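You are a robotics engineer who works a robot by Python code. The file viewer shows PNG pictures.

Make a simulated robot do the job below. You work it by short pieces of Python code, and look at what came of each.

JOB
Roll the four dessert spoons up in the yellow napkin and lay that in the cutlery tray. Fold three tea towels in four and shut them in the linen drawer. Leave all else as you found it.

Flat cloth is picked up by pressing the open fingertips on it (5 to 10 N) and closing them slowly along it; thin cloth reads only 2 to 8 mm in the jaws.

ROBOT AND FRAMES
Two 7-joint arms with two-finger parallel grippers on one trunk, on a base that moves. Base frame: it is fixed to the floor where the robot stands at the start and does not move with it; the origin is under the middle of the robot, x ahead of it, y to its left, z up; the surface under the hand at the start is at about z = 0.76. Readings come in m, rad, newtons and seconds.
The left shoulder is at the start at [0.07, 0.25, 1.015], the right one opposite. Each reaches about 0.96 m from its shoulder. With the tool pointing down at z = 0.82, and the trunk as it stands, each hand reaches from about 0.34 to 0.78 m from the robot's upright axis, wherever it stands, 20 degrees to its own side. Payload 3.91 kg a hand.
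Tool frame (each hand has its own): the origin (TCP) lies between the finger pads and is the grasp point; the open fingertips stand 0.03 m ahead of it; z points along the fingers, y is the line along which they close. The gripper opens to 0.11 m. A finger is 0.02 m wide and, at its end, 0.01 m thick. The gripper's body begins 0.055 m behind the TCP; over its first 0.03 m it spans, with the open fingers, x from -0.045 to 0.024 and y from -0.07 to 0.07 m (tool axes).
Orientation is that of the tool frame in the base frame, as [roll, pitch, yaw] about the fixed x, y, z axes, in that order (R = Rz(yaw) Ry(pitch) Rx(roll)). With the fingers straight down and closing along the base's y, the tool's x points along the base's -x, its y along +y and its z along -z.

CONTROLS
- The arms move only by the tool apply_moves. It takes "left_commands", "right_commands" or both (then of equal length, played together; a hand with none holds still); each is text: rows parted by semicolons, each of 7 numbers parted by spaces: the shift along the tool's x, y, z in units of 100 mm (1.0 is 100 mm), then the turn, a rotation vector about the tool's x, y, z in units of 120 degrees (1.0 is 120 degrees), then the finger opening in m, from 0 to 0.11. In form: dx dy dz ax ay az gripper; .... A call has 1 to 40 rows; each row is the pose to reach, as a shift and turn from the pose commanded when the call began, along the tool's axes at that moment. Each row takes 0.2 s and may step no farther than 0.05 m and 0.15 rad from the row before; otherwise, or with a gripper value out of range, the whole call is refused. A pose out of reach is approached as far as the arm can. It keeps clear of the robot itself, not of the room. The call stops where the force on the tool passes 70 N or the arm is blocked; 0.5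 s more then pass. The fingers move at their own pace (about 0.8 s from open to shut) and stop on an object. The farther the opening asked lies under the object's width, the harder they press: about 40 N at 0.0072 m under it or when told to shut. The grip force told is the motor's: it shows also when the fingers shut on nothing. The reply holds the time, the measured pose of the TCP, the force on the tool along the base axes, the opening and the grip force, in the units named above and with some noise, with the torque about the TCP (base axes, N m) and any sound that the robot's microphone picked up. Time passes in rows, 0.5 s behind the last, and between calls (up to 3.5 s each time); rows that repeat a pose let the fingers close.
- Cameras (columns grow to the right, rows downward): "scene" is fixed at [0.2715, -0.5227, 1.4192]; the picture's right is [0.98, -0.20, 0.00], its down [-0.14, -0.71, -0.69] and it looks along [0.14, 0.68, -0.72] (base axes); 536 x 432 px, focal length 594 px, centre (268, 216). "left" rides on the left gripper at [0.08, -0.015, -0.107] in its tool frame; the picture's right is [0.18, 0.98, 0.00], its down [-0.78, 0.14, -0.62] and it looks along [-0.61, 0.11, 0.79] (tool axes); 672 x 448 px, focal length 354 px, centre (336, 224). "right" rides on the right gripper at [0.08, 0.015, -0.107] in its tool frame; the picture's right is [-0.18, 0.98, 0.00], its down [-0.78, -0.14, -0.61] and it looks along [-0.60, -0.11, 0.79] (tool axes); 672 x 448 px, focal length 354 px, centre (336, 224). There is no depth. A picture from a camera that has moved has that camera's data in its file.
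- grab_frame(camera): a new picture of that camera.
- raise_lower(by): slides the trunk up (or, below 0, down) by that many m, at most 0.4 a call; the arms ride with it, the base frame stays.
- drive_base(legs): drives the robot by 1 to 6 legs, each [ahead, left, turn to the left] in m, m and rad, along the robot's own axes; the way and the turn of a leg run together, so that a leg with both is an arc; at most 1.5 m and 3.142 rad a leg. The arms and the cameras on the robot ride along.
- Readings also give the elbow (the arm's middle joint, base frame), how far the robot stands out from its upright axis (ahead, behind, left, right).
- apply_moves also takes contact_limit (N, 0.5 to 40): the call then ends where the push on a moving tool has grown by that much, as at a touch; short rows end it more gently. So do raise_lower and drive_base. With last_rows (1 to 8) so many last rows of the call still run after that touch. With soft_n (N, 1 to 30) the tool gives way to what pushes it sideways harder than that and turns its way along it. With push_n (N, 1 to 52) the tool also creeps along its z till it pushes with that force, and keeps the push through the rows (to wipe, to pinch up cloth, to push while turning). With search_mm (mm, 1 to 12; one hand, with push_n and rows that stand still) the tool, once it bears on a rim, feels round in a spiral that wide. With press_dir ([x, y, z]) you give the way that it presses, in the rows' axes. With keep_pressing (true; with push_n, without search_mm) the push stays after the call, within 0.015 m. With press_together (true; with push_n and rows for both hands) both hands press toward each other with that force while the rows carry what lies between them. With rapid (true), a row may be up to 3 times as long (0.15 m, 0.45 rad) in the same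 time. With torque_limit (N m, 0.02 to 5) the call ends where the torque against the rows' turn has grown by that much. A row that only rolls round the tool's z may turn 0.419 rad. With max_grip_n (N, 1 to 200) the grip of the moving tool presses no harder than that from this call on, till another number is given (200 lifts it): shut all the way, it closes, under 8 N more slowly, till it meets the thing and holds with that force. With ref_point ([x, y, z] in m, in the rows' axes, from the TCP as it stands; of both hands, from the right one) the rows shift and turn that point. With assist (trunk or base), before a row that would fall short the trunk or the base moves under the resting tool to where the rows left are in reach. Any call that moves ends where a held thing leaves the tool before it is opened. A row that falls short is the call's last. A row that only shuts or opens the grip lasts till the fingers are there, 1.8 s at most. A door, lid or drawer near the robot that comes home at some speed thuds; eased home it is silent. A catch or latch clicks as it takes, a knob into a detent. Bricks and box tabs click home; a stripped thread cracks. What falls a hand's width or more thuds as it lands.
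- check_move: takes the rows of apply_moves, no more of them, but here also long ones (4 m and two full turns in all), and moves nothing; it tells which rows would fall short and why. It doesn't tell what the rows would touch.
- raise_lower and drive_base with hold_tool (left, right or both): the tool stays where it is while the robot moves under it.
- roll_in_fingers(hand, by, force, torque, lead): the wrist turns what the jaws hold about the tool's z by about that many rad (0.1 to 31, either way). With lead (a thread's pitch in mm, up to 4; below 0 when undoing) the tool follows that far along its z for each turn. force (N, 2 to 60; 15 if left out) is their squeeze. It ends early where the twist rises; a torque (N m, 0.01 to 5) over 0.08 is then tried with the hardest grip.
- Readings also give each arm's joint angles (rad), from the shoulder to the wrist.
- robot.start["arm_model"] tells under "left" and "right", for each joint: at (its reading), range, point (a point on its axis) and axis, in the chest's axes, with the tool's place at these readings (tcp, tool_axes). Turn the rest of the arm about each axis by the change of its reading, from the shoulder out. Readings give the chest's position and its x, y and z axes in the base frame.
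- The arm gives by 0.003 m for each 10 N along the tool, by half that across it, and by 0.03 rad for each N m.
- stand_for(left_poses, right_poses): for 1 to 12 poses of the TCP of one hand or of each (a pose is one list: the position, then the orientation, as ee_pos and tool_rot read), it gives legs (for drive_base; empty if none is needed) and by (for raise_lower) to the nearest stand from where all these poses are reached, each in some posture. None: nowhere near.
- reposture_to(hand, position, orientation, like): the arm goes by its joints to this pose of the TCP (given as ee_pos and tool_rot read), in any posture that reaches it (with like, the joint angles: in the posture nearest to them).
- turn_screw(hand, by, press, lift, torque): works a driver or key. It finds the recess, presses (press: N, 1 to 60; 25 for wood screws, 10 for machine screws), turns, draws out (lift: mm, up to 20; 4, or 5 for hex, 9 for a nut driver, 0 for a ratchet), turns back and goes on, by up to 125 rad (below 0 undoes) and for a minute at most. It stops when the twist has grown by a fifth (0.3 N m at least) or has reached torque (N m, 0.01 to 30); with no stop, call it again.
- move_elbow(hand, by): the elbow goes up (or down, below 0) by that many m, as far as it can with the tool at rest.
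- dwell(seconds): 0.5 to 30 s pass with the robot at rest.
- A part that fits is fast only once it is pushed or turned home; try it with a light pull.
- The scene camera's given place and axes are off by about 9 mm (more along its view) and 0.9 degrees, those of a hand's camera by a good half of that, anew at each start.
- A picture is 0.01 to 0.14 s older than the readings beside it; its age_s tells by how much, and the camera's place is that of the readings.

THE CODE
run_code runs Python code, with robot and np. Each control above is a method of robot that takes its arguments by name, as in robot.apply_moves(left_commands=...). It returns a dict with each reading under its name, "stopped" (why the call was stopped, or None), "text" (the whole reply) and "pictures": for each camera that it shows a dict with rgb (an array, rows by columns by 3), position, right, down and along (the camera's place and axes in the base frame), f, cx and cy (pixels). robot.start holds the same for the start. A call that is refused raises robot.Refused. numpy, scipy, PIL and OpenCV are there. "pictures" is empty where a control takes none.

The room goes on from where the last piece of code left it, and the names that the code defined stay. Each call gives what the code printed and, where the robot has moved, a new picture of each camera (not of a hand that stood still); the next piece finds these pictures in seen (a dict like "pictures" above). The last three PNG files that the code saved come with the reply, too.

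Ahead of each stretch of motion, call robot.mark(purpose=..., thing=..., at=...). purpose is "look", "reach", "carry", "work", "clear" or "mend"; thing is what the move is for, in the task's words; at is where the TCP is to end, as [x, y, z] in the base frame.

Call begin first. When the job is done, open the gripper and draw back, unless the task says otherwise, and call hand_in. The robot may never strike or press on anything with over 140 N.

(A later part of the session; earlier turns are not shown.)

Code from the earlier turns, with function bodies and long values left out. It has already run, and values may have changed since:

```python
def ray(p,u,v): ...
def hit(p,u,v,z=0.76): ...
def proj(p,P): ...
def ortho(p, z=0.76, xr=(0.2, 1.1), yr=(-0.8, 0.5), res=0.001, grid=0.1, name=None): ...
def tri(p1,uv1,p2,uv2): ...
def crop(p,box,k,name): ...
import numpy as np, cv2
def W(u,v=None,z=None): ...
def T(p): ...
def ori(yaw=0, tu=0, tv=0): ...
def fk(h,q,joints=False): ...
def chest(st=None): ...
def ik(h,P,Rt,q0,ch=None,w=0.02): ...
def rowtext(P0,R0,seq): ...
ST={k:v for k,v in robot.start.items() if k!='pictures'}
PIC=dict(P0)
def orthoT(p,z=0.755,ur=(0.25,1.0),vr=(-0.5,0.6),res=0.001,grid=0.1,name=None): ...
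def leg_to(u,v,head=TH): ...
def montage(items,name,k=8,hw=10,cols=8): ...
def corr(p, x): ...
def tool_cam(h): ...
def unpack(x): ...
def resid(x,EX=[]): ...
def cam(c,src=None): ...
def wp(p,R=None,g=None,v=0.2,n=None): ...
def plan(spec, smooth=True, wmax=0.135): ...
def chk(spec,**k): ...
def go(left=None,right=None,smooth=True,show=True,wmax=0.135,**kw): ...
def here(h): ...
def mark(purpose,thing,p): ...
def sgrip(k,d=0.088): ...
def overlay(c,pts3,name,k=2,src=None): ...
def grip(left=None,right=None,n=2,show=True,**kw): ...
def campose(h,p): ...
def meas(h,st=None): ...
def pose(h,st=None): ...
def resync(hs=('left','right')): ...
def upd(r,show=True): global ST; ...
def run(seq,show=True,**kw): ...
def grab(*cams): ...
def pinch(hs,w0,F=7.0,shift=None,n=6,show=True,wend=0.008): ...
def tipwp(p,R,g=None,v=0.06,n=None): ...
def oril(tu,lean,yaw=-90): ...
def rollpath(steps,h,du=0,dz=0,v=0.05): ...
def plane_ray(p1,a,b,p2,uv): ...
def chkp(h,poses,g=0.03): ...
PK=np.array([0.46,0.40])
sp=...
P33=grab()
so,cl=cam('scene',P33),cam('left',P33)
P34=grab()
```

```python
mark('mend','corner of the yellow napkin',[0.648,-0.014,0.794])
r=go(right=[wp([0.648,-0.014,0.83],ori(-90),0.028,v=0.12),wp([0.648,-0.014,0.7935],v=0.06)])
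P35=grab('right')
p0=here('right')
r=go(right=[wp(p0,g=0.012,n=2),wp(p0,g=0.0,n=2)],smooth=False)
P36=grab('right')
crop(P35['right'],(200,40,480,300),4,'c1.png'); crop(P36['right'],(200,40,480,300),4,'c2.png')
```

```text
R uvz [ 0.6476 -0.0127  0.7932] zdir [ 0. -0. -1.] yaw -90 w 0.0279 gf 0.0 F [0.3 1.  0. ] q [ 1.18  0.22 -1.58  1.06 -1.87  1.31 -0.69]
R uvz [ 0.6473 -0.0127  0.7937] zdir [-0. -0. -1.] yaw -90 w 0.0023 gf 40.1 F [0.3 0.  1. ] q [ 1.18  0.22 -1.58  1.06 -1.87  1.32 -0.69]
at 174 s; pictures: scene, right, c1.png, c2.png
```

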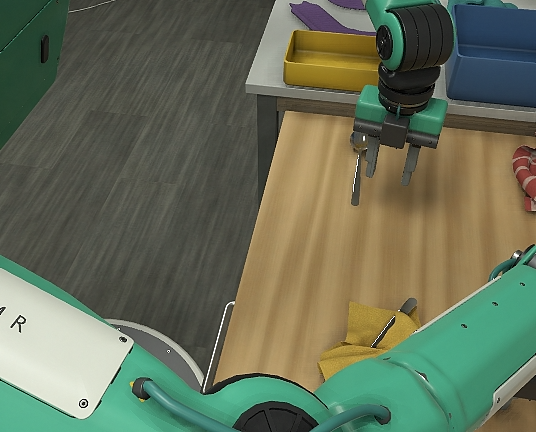

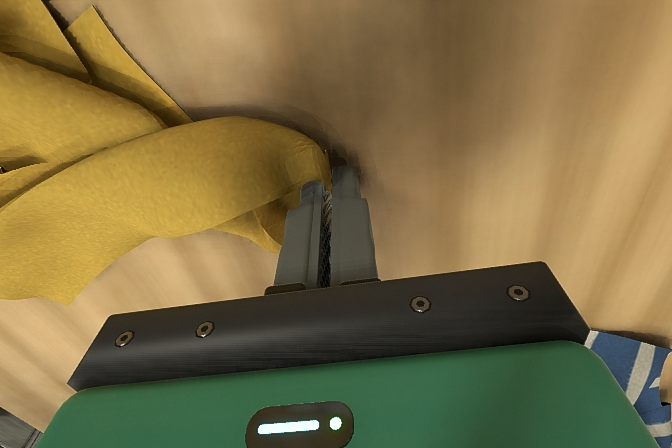

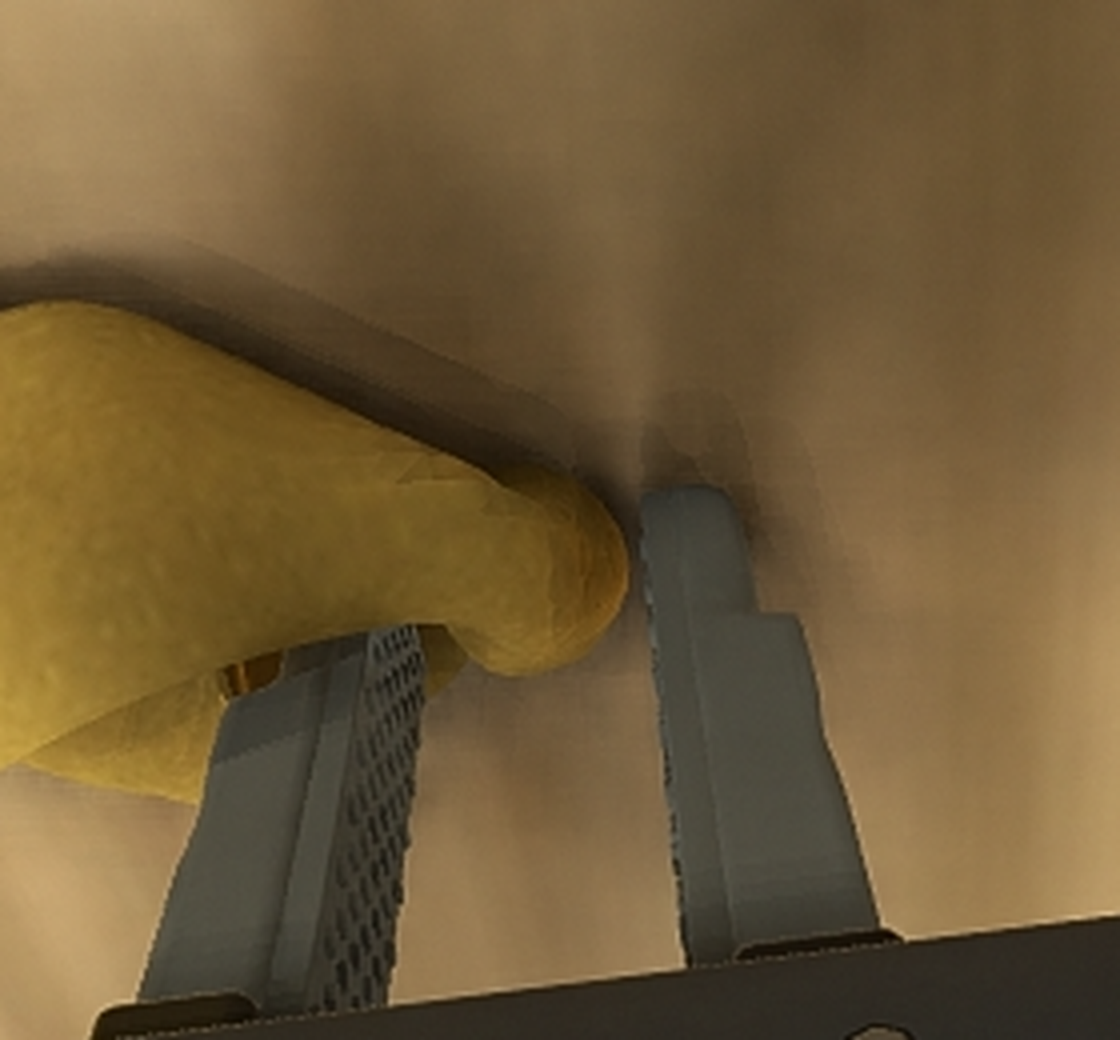

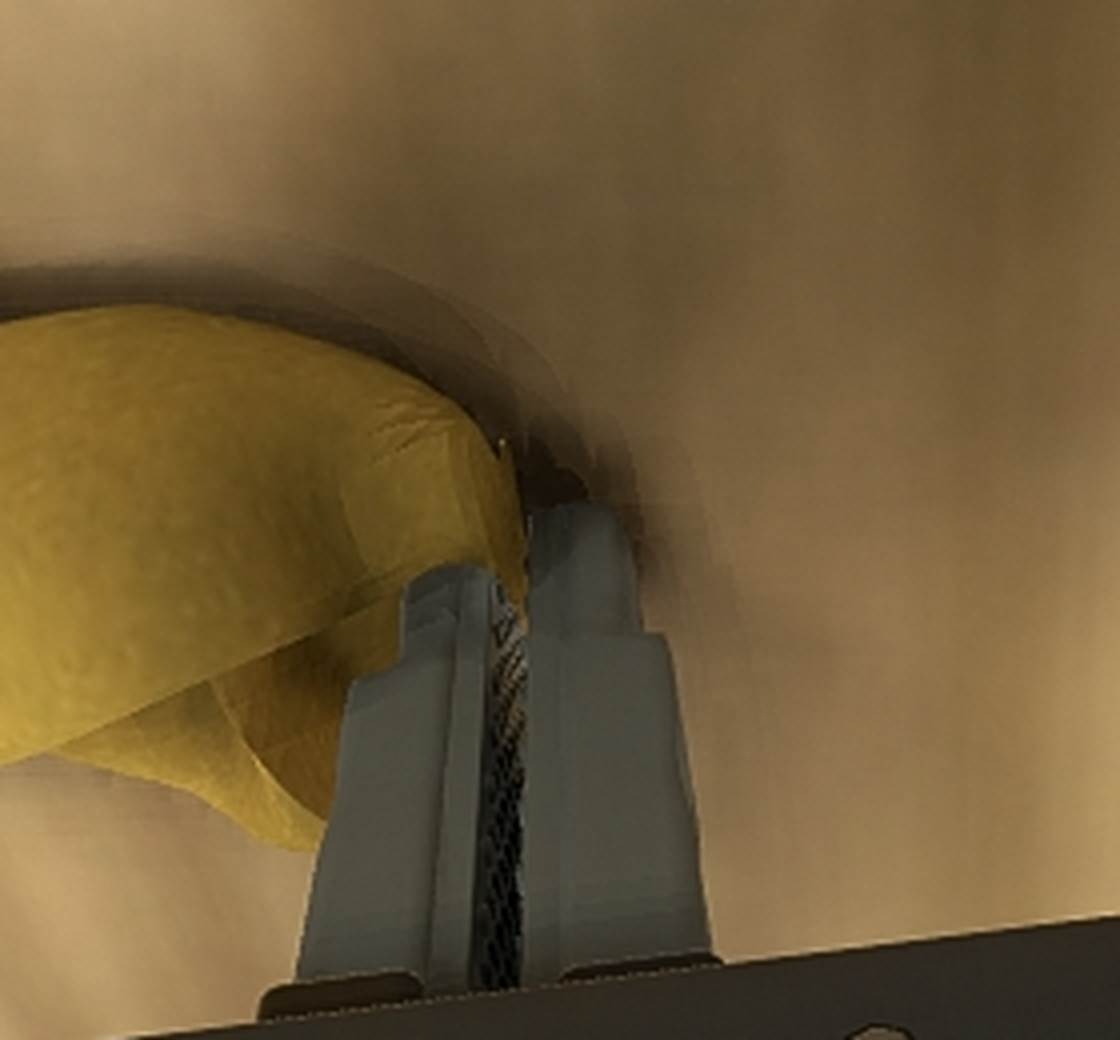

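```python
mark('mend','yellow napkin off the caught spoon',[0.62,-0.03,0.99])
r=go(right=[wp([0.64,-0.02,0.88],v=0.08),wp([0.62,-0.04,0.99],v=0.08)],left=[wp([0.55,0.27,0.88],ori(-95,0,-12),0.04),wp([0.58,0.27,0.88],ori(-90,0,-28))])
P37=grab()
crop(P37['left'],(130,0,560,300),3,'c1.png'); crop(P37['right'],(130,0,560,300),3,'c2.png')
```

```text
L uvz [0.5787 0.2688 0.8815] zdir [ 0.   -0.47 -0.88] yaw -90 w 0.0402 gf 0.0 F [ 0.5 -0.5  0. ] q [ 1.3   0.87 -1.65  1.59  1.8  -0.98 -1.  ]
R uvz [ 0.6203 -0.0416  0.9892] zdir [-0. -0. -1.] yaw -90 w 0.0023 gf 40.8 F [ 0.1 -0.4  0. ] q [ 1.42  0.4  -1.47  1.44 -1.72  1.59 -0.54]
at 177 s; pictures: scene, right, left, c1.png, c2.png
```

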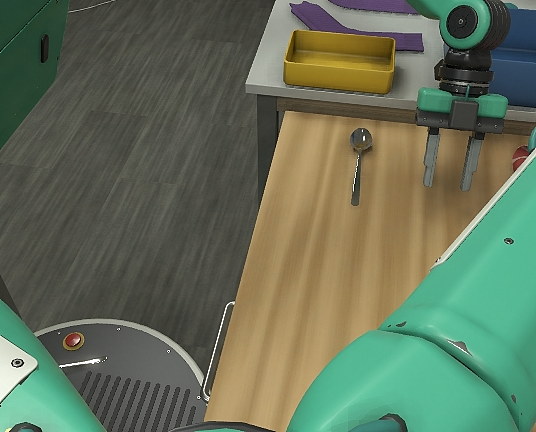

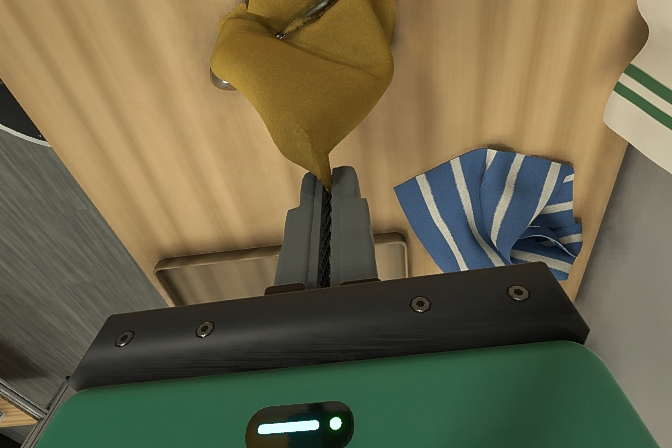

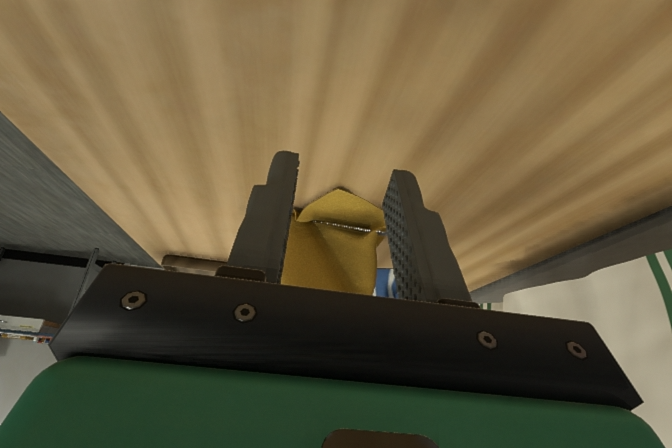

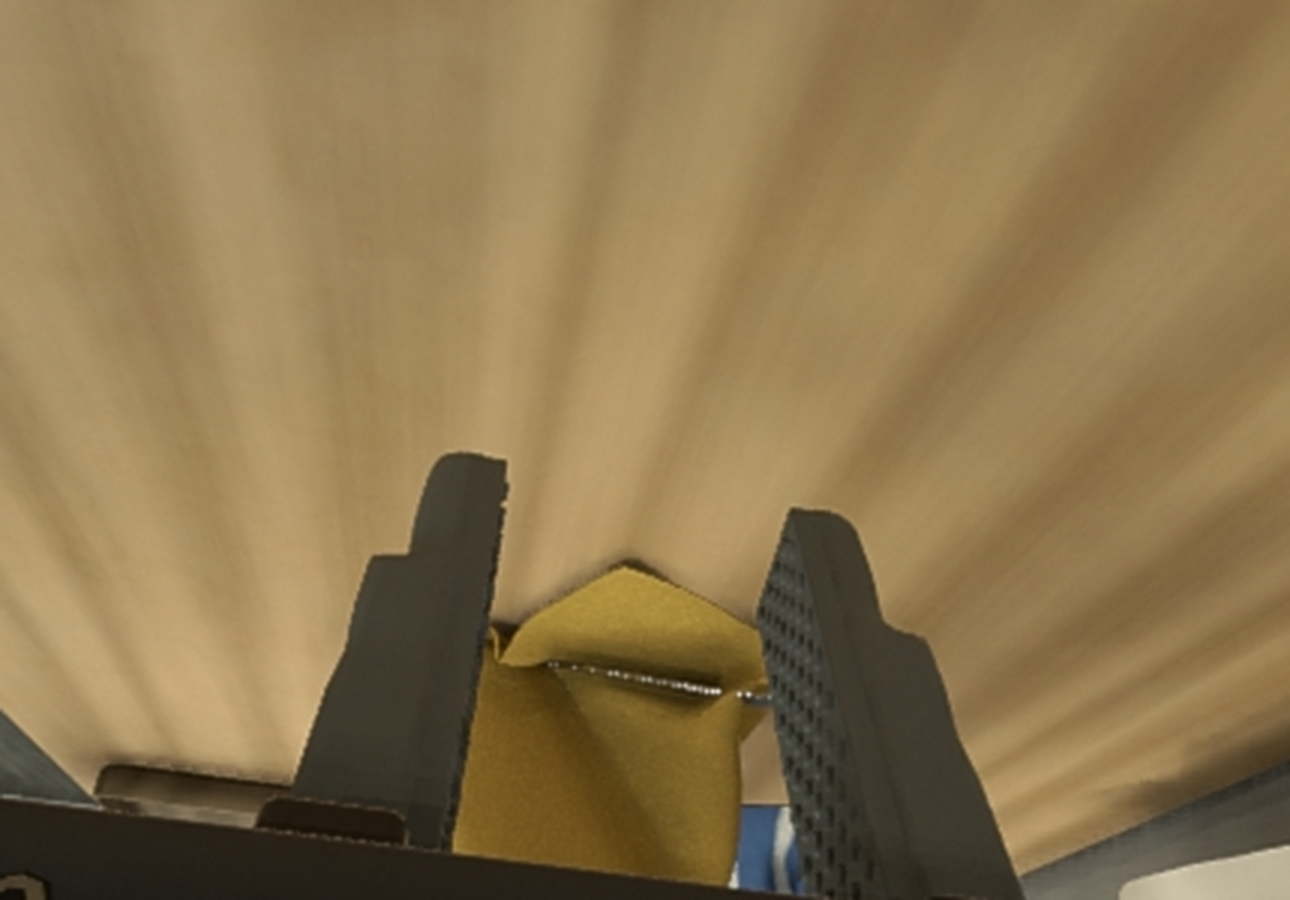

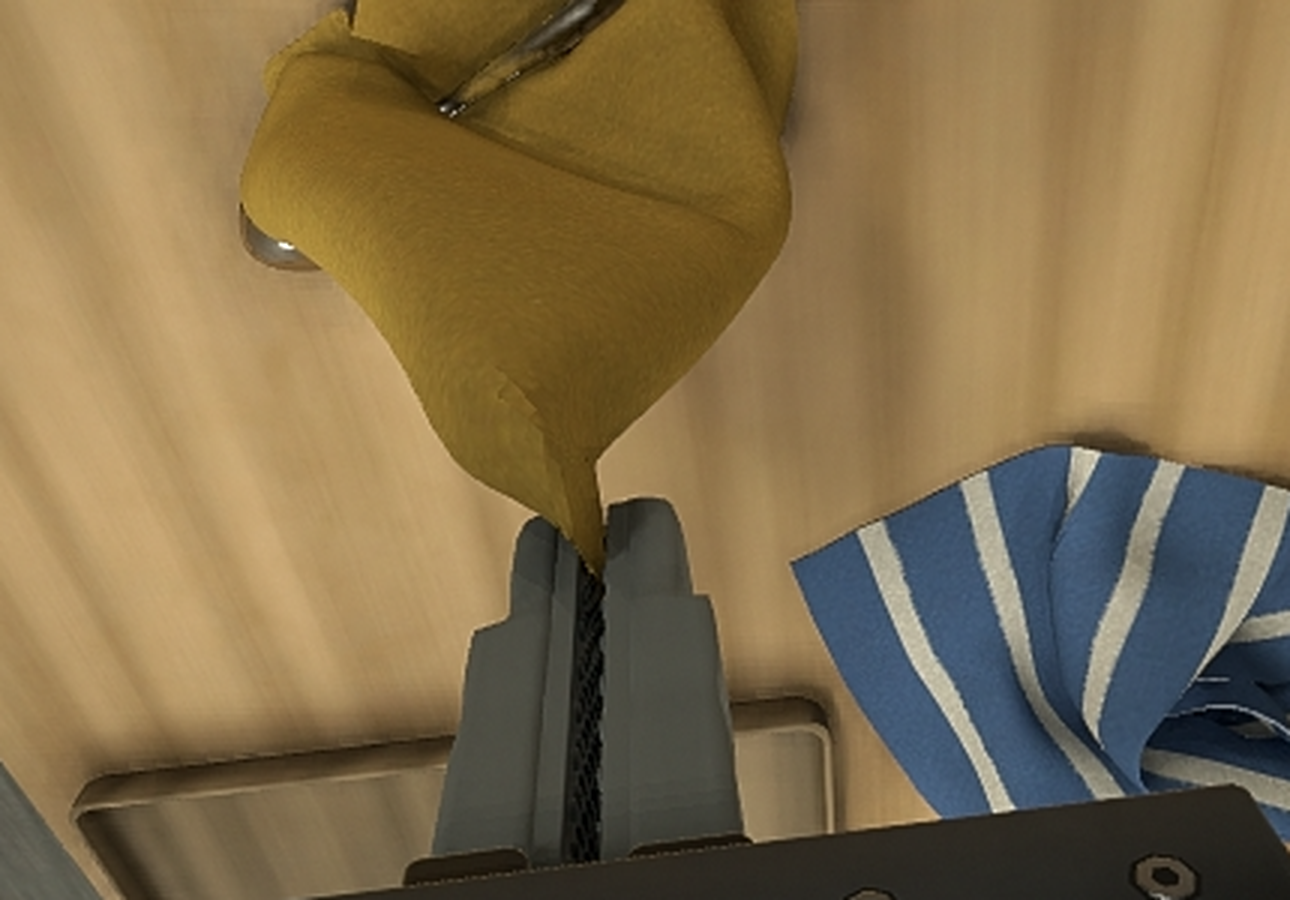

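```python
cl,cr=cam('left'),cam('right')
p,e=tri(cr,(277,36),cl,(313,221)); print('neck',T(p),e)
print('handle',T(plane_ray(cr,(277,36),(330,2),cl,(370,230))),T(plane_ray(cr,(277,36),(330,2),cl,(387,233))))
print('bowl tip',T(hit(cr,215,86,0.765)),T(hit(cr,215,86,0.78)))
print('K1',T(hit(cl,339,188,0.763)))
```

```text
neck [ 0.5783 -0.0041  0.7618] 0.002445802910621519
handle [0.6454 0.0189 0.7729] [0.664  0.0253 0.7764]
bowl tip [ 0.5096 -0.0334  0.765 ] [ 0.5154 -0.0299  0.78  ]
K1 [0.5964 0.0875 0.763 ]
at 177 s; pictures: none, as the robot has not moved
```

```python
mark('mend','bowl of the caught spoon',[0.52,-0.01,0.87])
sp={'right':[wp([0.66,-0.05,0.97],ori(-90,8),v=0.08),wp([0.705,-0.06,0.925],ori(-90,15),v=0.08)],
    'left':[wp([0.49,0.15,0.885],ori(-35,0,-12),0.07),wp([0.50,-0.02,0.865],ori(20,0),0.07)]}
chk(sp); r=go(**sp)
P38=grab()
crop(P38['left'],(170,40,560,310),3,'c1.png')
```

```text
16 rows: every row is in reach
L uvz [ 0.5001 -0.0207  0.8658] zdir [ 0.  0. -1.] yaw 20 w 0.0701 gf 0.2 F [ 0.3  0.6 -0.6] q [ 1.35  0.16 -1.75  1.55  1.34 -1.36  1.8 ]
R uvz [ 0.7065 -0.0594  0.9233] zdir [ 0.26 -0.   -0.97] yaw -90 w 0.0023 gf 40.3 F [ 0.6  0.4 -0.6] q [ 1.35  0.37 -1.53  1.27 -1.97  1.31 -0.63]
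at 181 s; pictures: scene, right, left, c1.png
```

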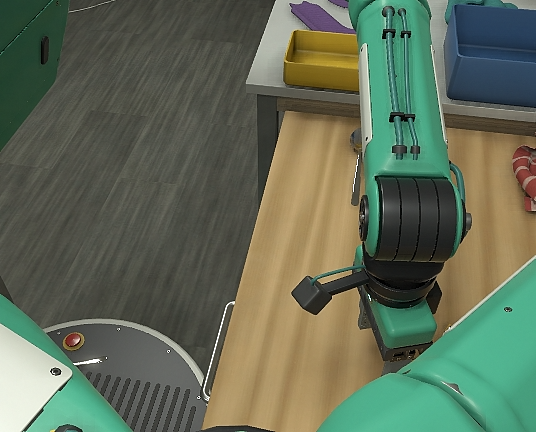

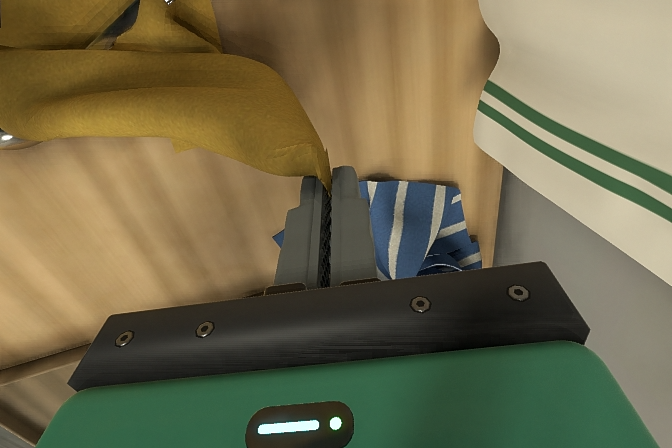

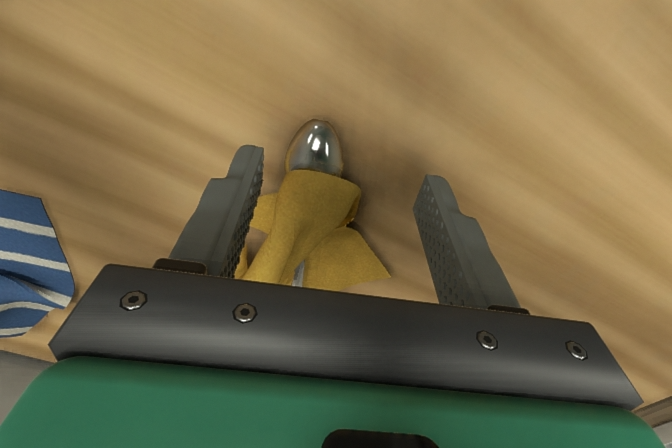

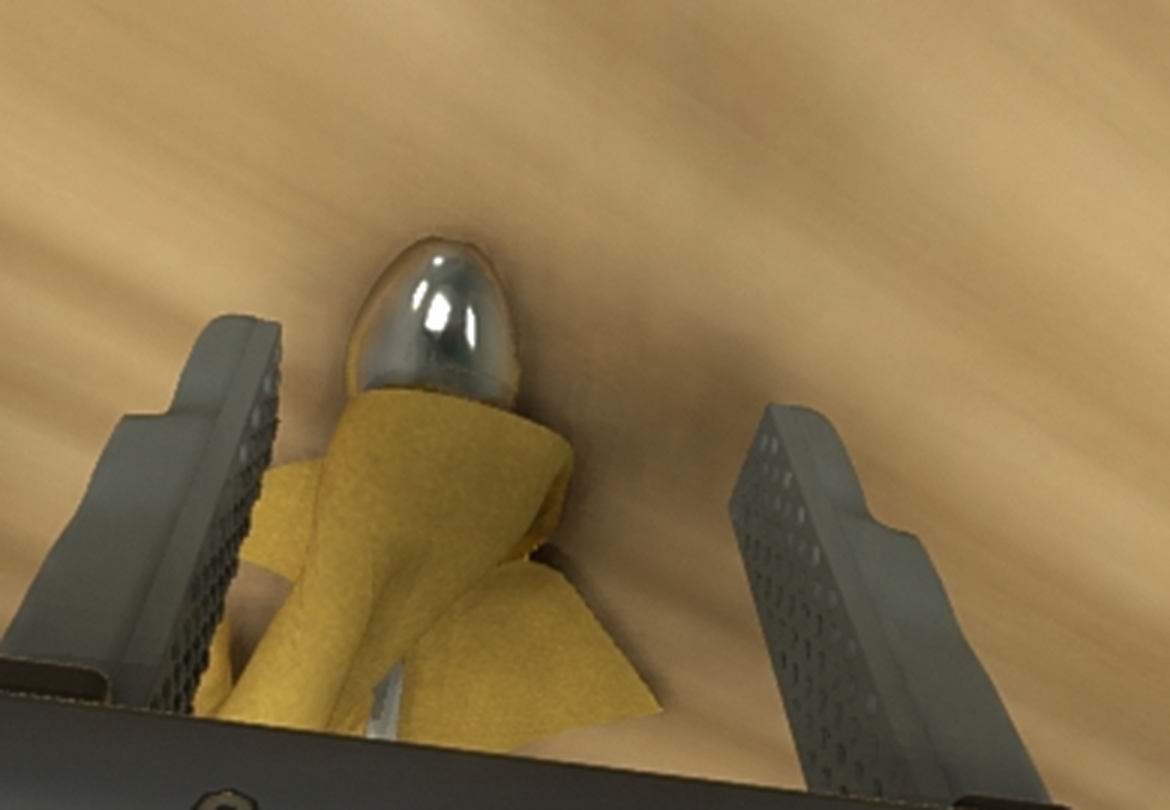

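```python
import inspect
grab('scene','left','right')
from PIL import Image
for c in ['scene','left','right']:
    im=Image.fromarray(PIC[c]['rgb'])
    im=im.resize((im.width*2,im.height*2),Image.LANCZOS); im.save(f'/tmp/{c}.png')
print(here('left'),here('right'))
print({k:(v if not isinstance(v,(dict,str)) else '...') for k,v in ST.items()})
```

```text
[ 0.5    -0.0202  0.8652] [ 0.7054 -0.0598  0.9246]
{'stopped': None, 'text': '...', 'time_s': 180.7, 'left_ee_pos': [0.4577, -0.2025, 0.8658], 'left_tool_rot': [3.14, 0.003, 3.119], 'left_ft_force': [0.5, 0.4, -0.6], 'left_ft_torque': [-0.01, -0.01, 0.03], 'left_grip_width': 0.0701, 'left_finger_force': 0.2, 'left_joint angles': [1.349, 0.157, -1.754, 1.546, 1.344, -1.356, 1.798], 'left_elbow': [0.5184, 0.1559, 1.144], 'right_ee_pos': [0.6356, -0.3142, 0.9233], 'right_tool_rot': [2.882, -0.001, 1.191], 'right_ft_force': [0.7, 0.2, -0.6], 'right_ft_torque': [0.0, 0.02, 0.01], 'right_grip_width': 0.0023, 'right_finger_force': 40.3, 'right_joint angles': [1.351, 0.368, -1.532, 1.267, -1.969, 1.311, -0.632], 'right_elbow': [0.2549, -0.4622, 1.1493], 'trunk travel left (down, up)': [-0.669, 0.271], 'robot x, y, heading': [-0.0143, 0.0528, -0.382], 'stands out': [0.779, 0.29, 0.361, 0.45], 'chest position': [-0.0082, 0.0498, 1.2324], 'chest axes': [[0.9284, -0.3716, -0.0046], [0.3716, 0.9284, 0.0002], [0.0042, -0.002, 1.0]], 'arm_model': '...', "left joints allow a turn about the tool's z of": [4.712, -1.222], "right joints allow a turn about the tool's z of": [4.014, -2.269], 'stopped in row 5 (left hand)': '...', 'left_mean force': [0.07, 0.03, -0.07], 'right_mean force': [0.03, 0.09, 0.01], 'stopped in row 6 (left hand)': '...', 'stopped in row 7 (left hand)': '...', 'stopped in row 10 (right hand)': '...', 'stopped in row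 12 (left hand)': '...', 'heard': '...'}
at 181 s; pictures: scene.png, left.png, right.png
```

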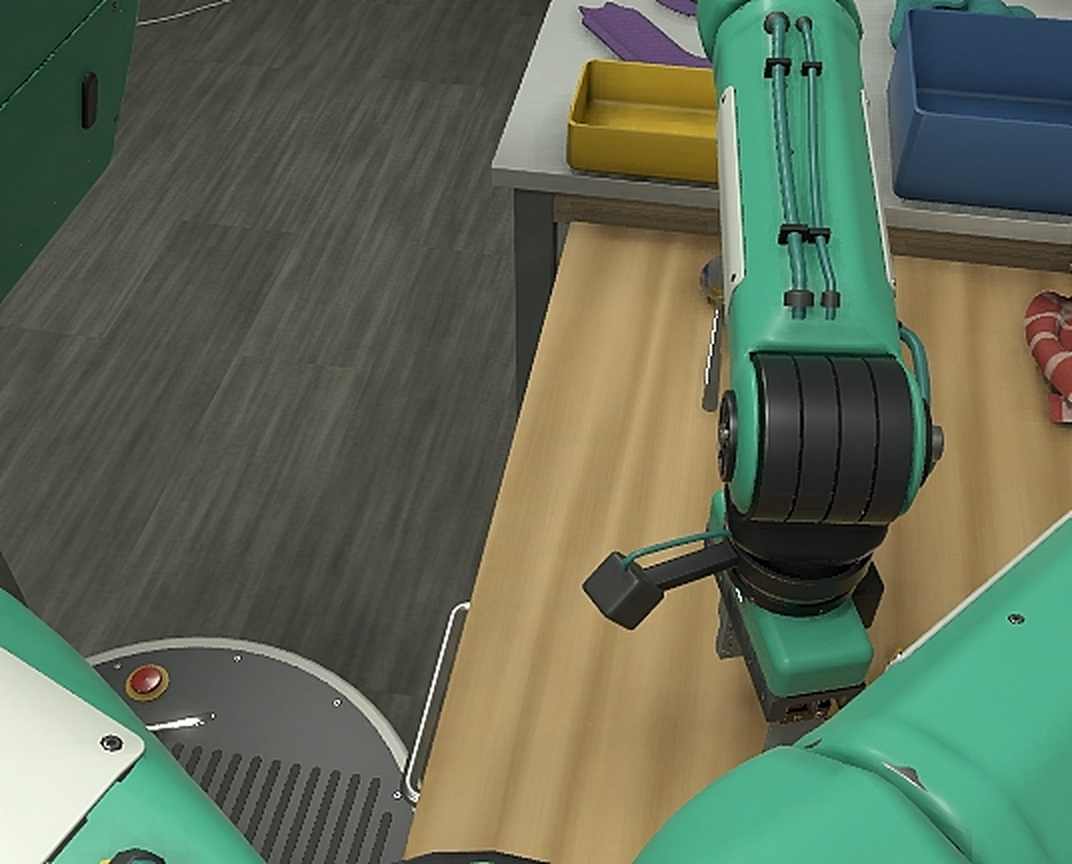

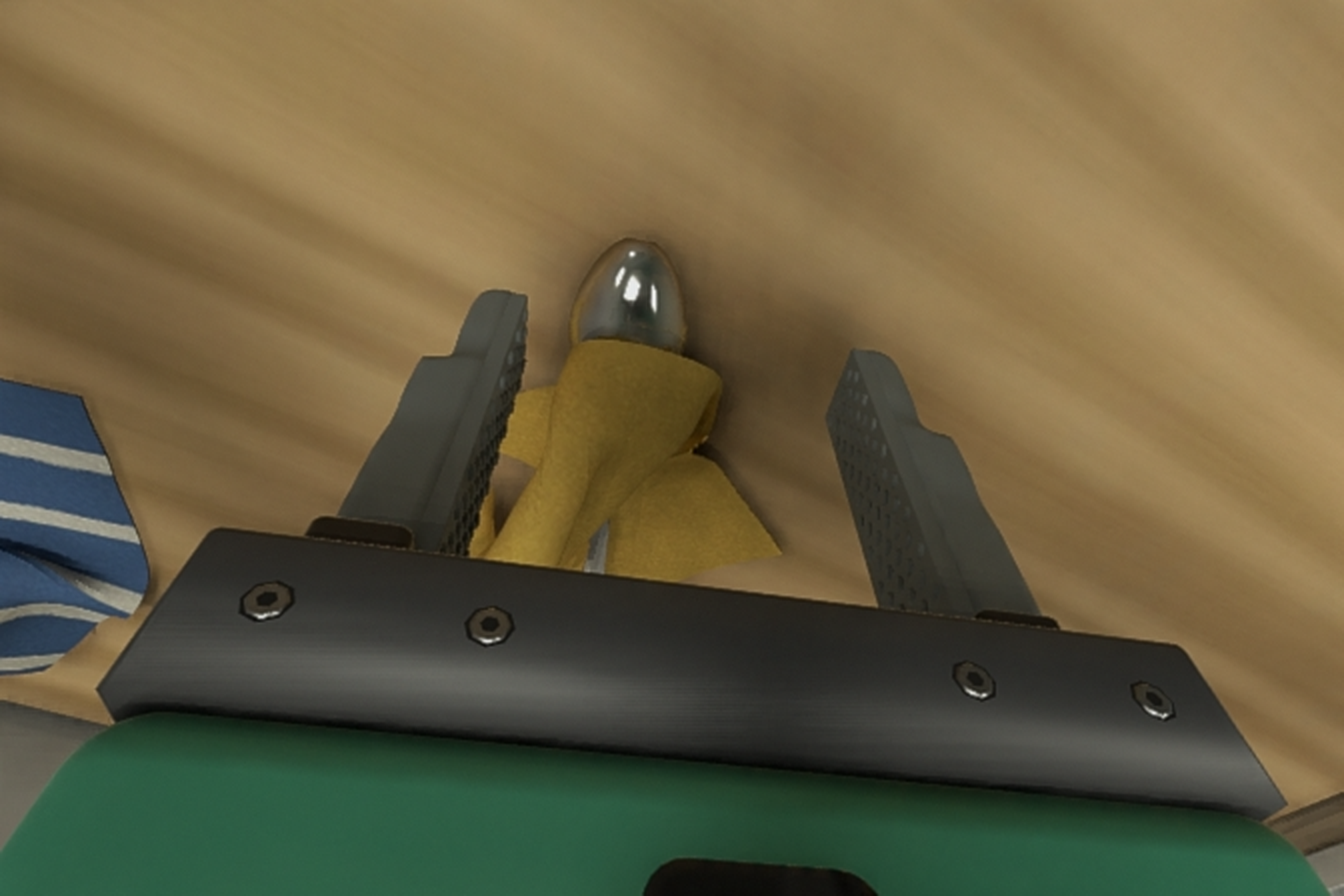

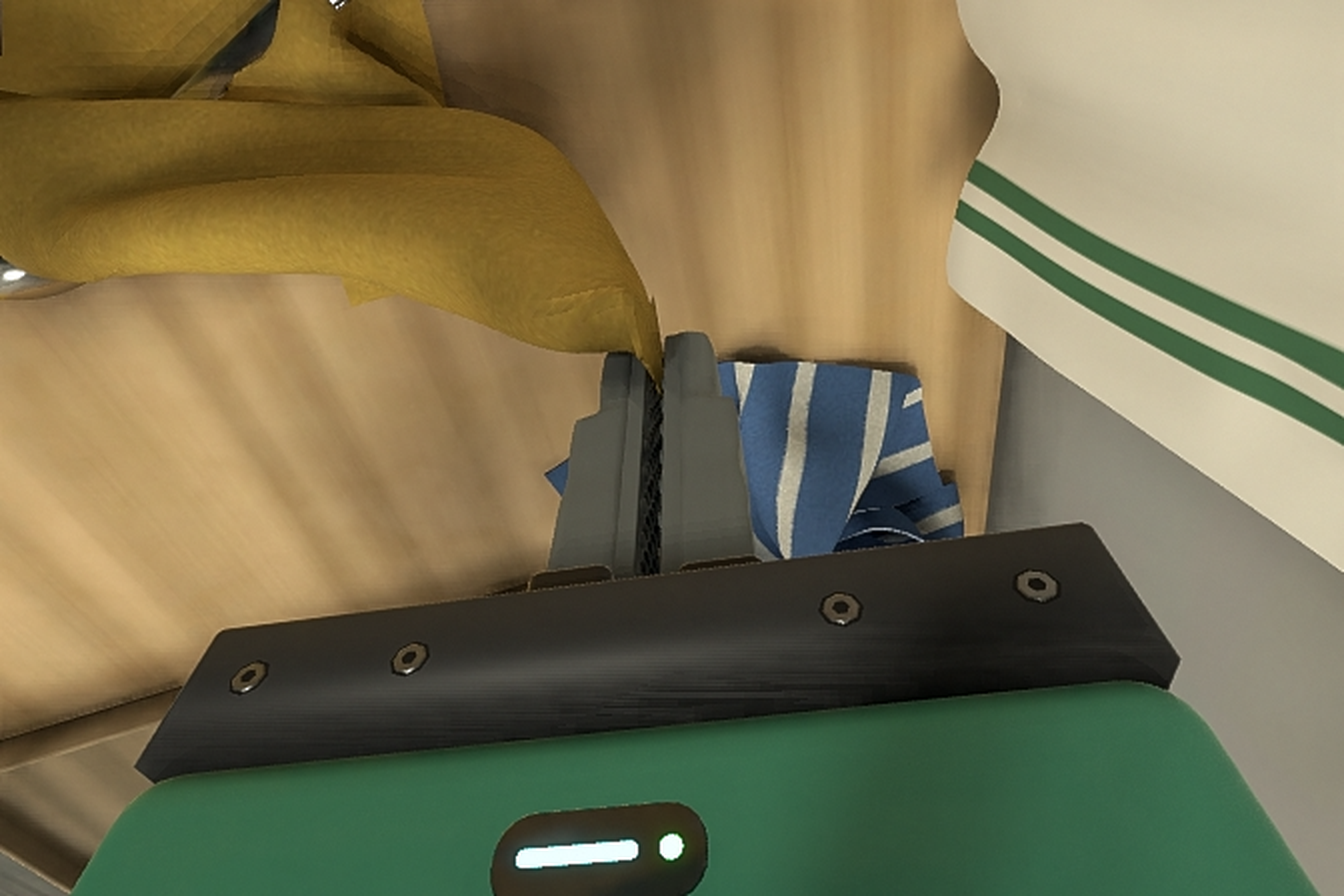

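```python
pl=cam('left'); pr=cam('right')
for z in (0.76,0.765,0.77,0.775):
    print(z,[np.round(T(hit(pl,x,y,z)),4).tolist() for x,y in [(316,118),(286,165),(344,168),(300,170),(330,172),(301,262),(297,287)]])
print('right:',[np.round(T(hit(pr,x,y,0.768)),4).tolist() for x,y in [(0,148),(20,145),(7,137),(170,2),(100,48),(136,5)]])
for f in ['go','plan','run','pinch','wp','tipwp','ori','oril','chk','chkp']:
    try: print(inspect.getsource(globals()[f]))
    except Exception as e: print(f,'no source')
orthoT(pl,z=0.768,ur=(0.44,0.72),vr=(-0.14,0.14),res=0.0003,grid=0.02,name='/tmp/o.png')
```

```text
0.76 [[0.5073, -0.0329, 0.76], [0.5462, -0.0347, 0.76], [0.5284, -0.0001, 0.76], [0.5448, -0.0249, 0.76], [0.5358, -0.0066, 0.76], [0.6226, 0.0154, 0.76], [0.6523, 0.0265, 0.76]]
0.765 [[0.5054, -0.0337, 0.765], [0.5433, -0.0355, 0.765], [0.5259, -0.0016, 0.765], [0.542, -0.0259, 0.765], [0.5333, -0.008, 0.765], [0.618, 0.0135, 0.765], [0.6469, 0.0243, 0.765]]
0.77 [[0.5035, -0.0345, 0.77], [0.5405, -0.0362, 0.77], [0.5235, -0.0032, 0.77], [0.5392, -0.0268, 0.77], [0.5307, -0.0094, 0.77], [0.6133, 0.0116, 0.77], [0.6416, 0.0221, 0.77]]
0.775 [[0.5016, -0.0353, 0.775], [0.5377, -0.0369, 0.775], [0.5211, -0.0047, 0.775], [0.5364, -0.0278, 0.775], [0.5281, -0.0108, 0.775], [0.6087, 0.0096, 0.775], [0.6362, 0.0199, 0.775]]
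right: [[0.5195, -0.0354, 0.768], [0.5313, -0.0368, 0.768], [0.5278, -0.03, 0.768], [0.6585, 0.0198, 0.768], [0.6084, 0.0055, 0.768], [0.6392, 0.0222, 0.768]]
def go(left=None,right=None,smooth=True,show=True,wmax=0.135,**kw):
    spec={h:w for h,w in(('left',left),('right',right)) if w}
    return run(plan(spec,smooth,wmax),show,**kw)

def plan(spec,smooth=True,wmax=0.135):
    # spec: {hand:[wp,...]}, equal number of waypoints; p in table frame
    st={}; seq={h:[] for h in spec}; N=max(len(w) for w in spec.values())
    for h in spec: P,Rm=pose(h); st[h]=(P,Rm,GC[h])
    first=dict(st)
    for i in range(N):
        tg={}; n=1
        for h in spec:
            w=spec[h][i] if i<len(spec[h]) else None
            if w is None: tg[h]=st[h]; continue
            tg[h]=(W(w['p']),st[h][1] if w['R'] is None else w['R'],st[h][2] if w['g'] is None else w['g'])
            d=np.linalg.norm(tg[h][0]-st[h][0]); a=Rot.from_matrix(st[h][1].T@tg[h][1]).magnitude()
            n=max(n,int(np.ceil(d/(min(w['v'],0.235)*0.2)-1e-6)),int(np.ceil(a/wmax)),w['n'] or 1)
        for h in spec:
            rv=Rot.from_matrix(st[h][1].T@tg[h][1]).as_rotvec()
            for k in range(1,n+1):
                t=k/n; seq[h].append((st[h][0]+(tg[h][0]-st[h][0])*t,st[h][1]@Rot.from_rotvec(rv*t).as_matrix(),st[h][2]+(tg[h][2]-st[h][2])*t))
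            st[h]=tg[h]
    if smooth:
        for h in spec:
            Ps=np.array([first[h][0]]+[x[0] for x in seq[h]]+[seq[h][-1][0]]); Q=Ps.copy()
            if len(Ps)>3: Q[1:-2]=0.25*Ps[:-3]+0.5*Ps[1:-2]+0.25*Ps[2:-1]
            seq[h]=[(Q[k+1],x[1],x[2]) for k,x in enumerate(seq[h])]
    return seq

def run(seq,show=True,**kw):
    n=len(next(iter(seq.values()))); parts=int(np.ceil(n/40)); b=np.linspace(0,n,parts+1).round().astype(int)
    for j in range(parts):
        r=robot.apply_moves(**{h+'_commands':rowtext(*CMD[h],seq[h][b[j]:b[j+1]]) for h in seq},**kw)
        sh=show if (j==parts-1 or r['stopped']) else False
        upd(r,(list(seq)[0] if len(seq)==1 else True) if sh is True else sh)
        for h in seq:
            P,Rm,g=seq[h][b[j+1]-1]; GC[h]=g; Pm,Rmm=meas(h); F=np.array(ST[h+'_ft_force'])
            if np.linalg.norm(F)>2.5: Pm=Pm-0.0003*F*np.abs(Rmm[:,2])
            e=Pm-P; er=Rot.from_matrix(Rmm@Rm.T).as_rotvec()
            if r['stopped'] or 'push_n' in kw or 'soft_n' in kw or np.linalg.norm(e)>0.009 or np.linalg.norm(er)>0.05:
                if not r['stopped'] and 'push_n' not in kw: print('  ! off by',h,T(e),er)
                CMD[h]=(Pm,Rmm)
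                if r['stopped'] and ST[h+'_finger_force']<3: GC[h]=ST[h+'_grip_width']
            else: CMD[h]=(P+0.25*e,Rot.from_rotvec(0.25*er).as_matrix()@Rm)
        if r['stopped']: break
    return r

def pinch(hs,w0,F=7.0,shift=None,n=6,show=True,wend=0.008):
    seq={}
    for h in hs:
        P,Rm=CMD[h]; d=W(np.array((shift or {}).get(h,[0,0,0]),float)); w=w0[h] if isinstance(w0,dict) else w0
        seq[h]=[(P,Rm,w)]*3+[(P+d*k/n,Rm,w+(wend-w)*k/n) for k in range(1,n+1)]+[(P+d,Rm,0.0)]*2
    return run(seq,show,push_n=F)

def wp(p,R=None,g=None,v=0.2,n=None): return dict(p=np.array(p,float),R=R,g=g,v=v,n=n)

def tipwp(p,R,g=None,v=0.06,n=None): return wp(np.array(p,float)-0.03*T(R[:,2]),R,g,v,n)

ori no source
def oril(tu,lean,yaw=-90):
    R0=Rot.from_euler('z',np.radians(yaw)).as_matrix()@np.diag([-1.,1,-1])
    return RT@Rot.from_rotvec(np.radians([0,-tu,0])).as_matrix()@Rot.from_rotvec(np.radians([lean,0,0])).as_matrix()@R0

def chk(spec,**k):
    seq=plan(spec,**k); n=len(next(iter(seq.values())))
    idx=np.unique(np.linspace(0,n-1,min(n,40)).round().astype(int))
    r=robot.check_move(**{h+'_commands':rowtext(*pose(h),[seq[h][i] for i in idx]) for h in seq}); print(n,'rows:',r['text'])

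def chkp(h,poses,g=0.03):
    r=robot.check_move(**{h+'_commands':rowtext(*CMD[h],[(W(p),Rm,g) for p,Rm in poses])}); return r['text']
at 181 s; pictures: o.png
```

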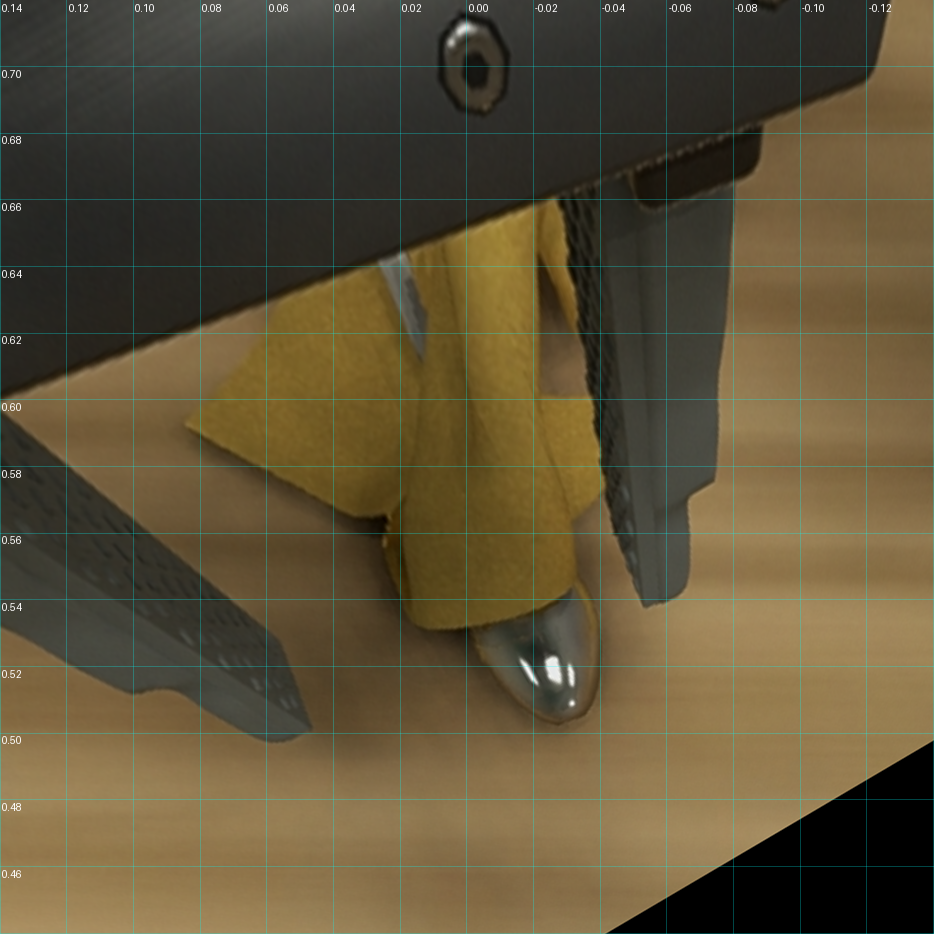

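```python
ax=np.array([np.cos(np.radians(22)),np.sin(np.radians(22))])
gp=np.array([0.505,-0.033])+0.020*ax
mark('mend','dessert spoon caught in the napkin',[gp[0],gp[1],0.7915])
go(left=[wp([gp[0]-0.004,gp[1],0.82],ori(22),0.056,v=0.12),wp([gp[0],gp[1],0.7915],ori(22),0.056,v=0.06)])
grab('left','right')
crop(PIC['left'],(200,60,480,300),4,'/tmp/a.png')
```

```text
L uvz [ 0.5241 -0.0245  0.7919] zdir [-0. -0. -1.] yaw 22 w 0.0561 gf 0.1 F [-0.6 -0.7  0.2] q [ 1.25  0.1  -1.79  1.35  1.3  -1.26  1.71]
at 183 s; pictures: scene, left, a.png
```

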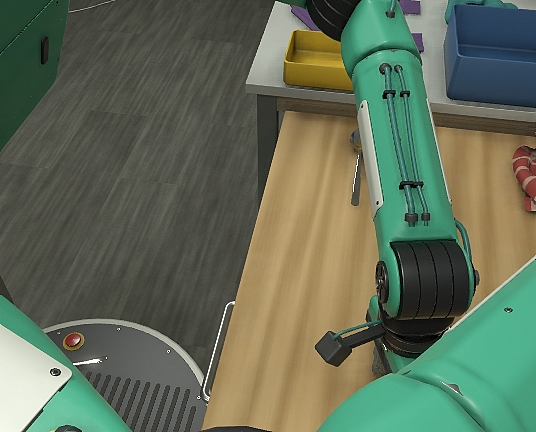

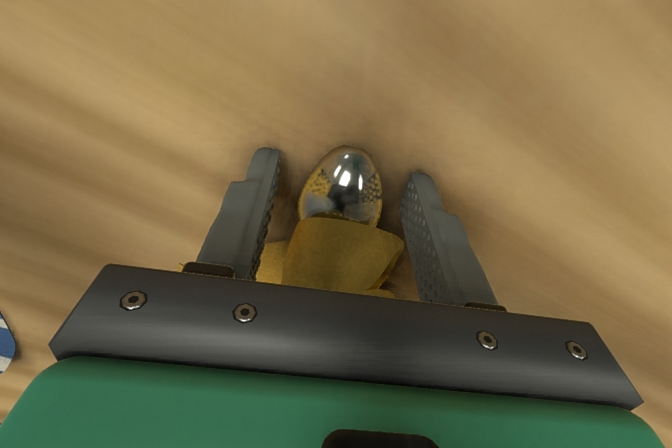

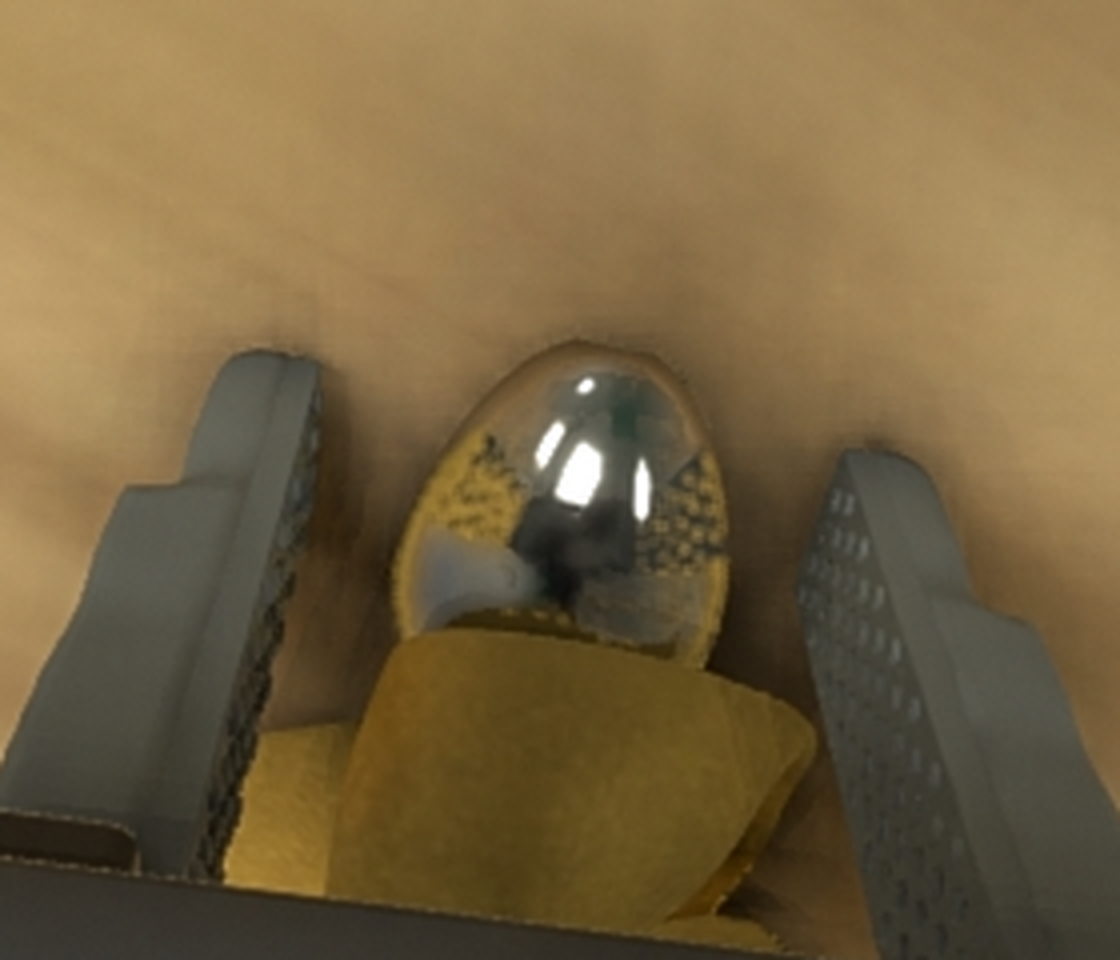

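```python
pl=cam('left'); pr=cam('right')
P,Rm=meas('left')
def tool(pt): return np.round(Rm.T@(pt-P),4)
for nm,(x,y),z in [('tip',(346,145),0.763),('wideL',(298,205),0.764),('wideR',(382,200),0.764),('clothL',(301,220),0.770),('clothM',(345,219),0.776),('clothR',(403,243),0.772),('clothR2',(378,228),0.772)]:
    print(nm,tool(hit(pl,x,y,z)))
Image.fromarray(PIC['right']['rgb']).resize((1344,896)).save('/tmp/a.png')
```

```text
tip [ 0.0183 -0.0017  0.0289]
wideL [-0.0145 -0.0176  0.0279]
wideR [-0.0048  0.0195  0.0279]
clothL [-0.0182 -0.0153  0.0219]
clothM [-0.0095  0.0032  0.0159]
clothR [-0.0215  0.0333  0.0199]
clothR2 [-0.0148  0.0195  0.0199]
at 183 s; pictures: a.png
```

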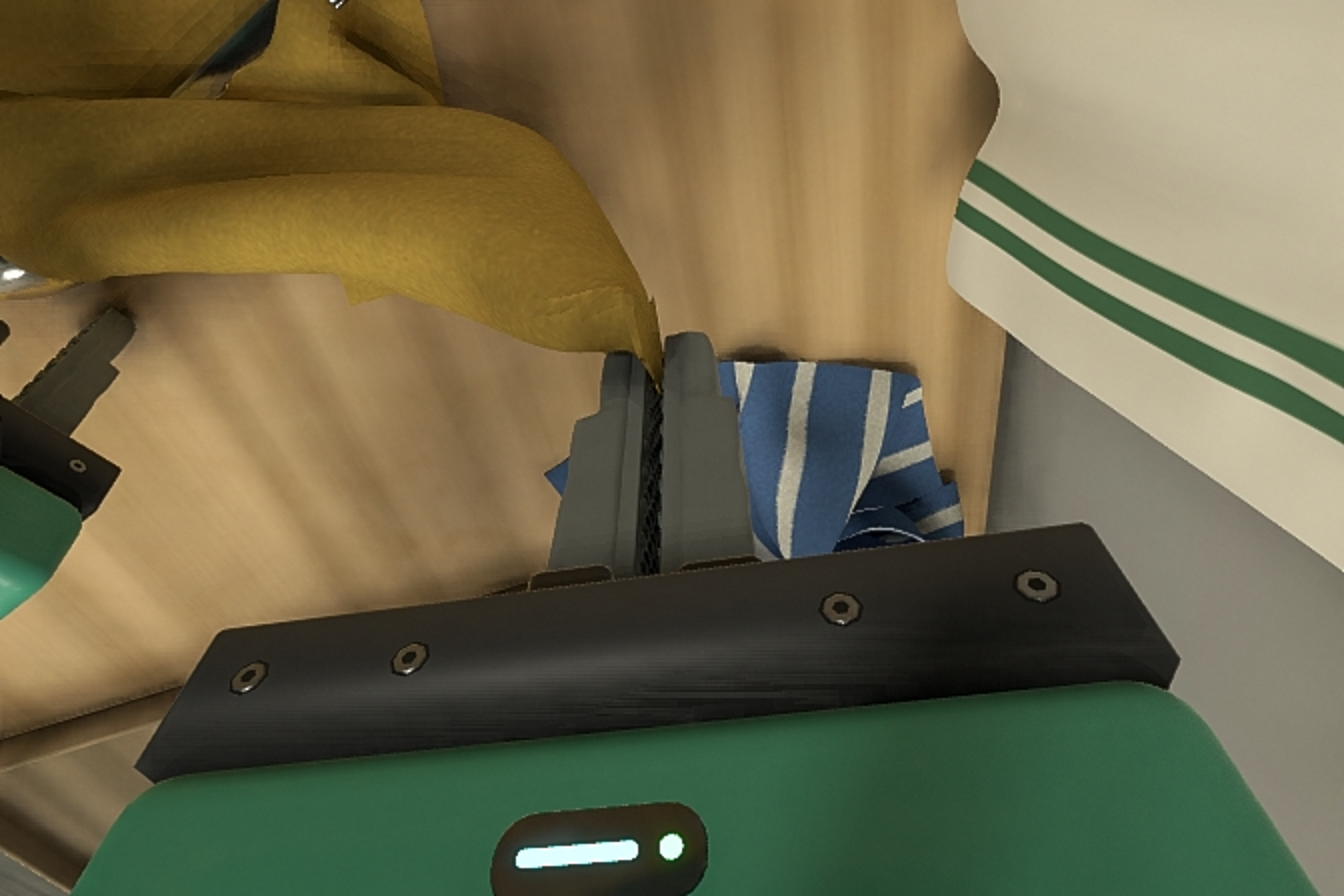

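```python
g2=gp+0.003*ax
go(left=[wp([g2[0],g2[1],0.7906],ori(22),0.044,n=2),wp([g2[0],g2[1],0.7906],ori(22),0.0,n=2),wp([g2[0],g2[1],0.7906],ori(22),0.0,n=2)],max_grip_n=25)
grab('left')
crop(PIC['left'],(200,60,480,300),4,'/tmp/a.png')
```

```text
L uvz [ 0.5251 -0.0255  0.7908] zdir [ 0.  0. -1.] yaw 22 w 0.0377 gf 23.2 F [0.2 0.9 0.2] q [ 1.25  0.1  -1.79  1.34  1.3  -1.26  1.72]
at 185 s; pictures: scene, left, a.png
```

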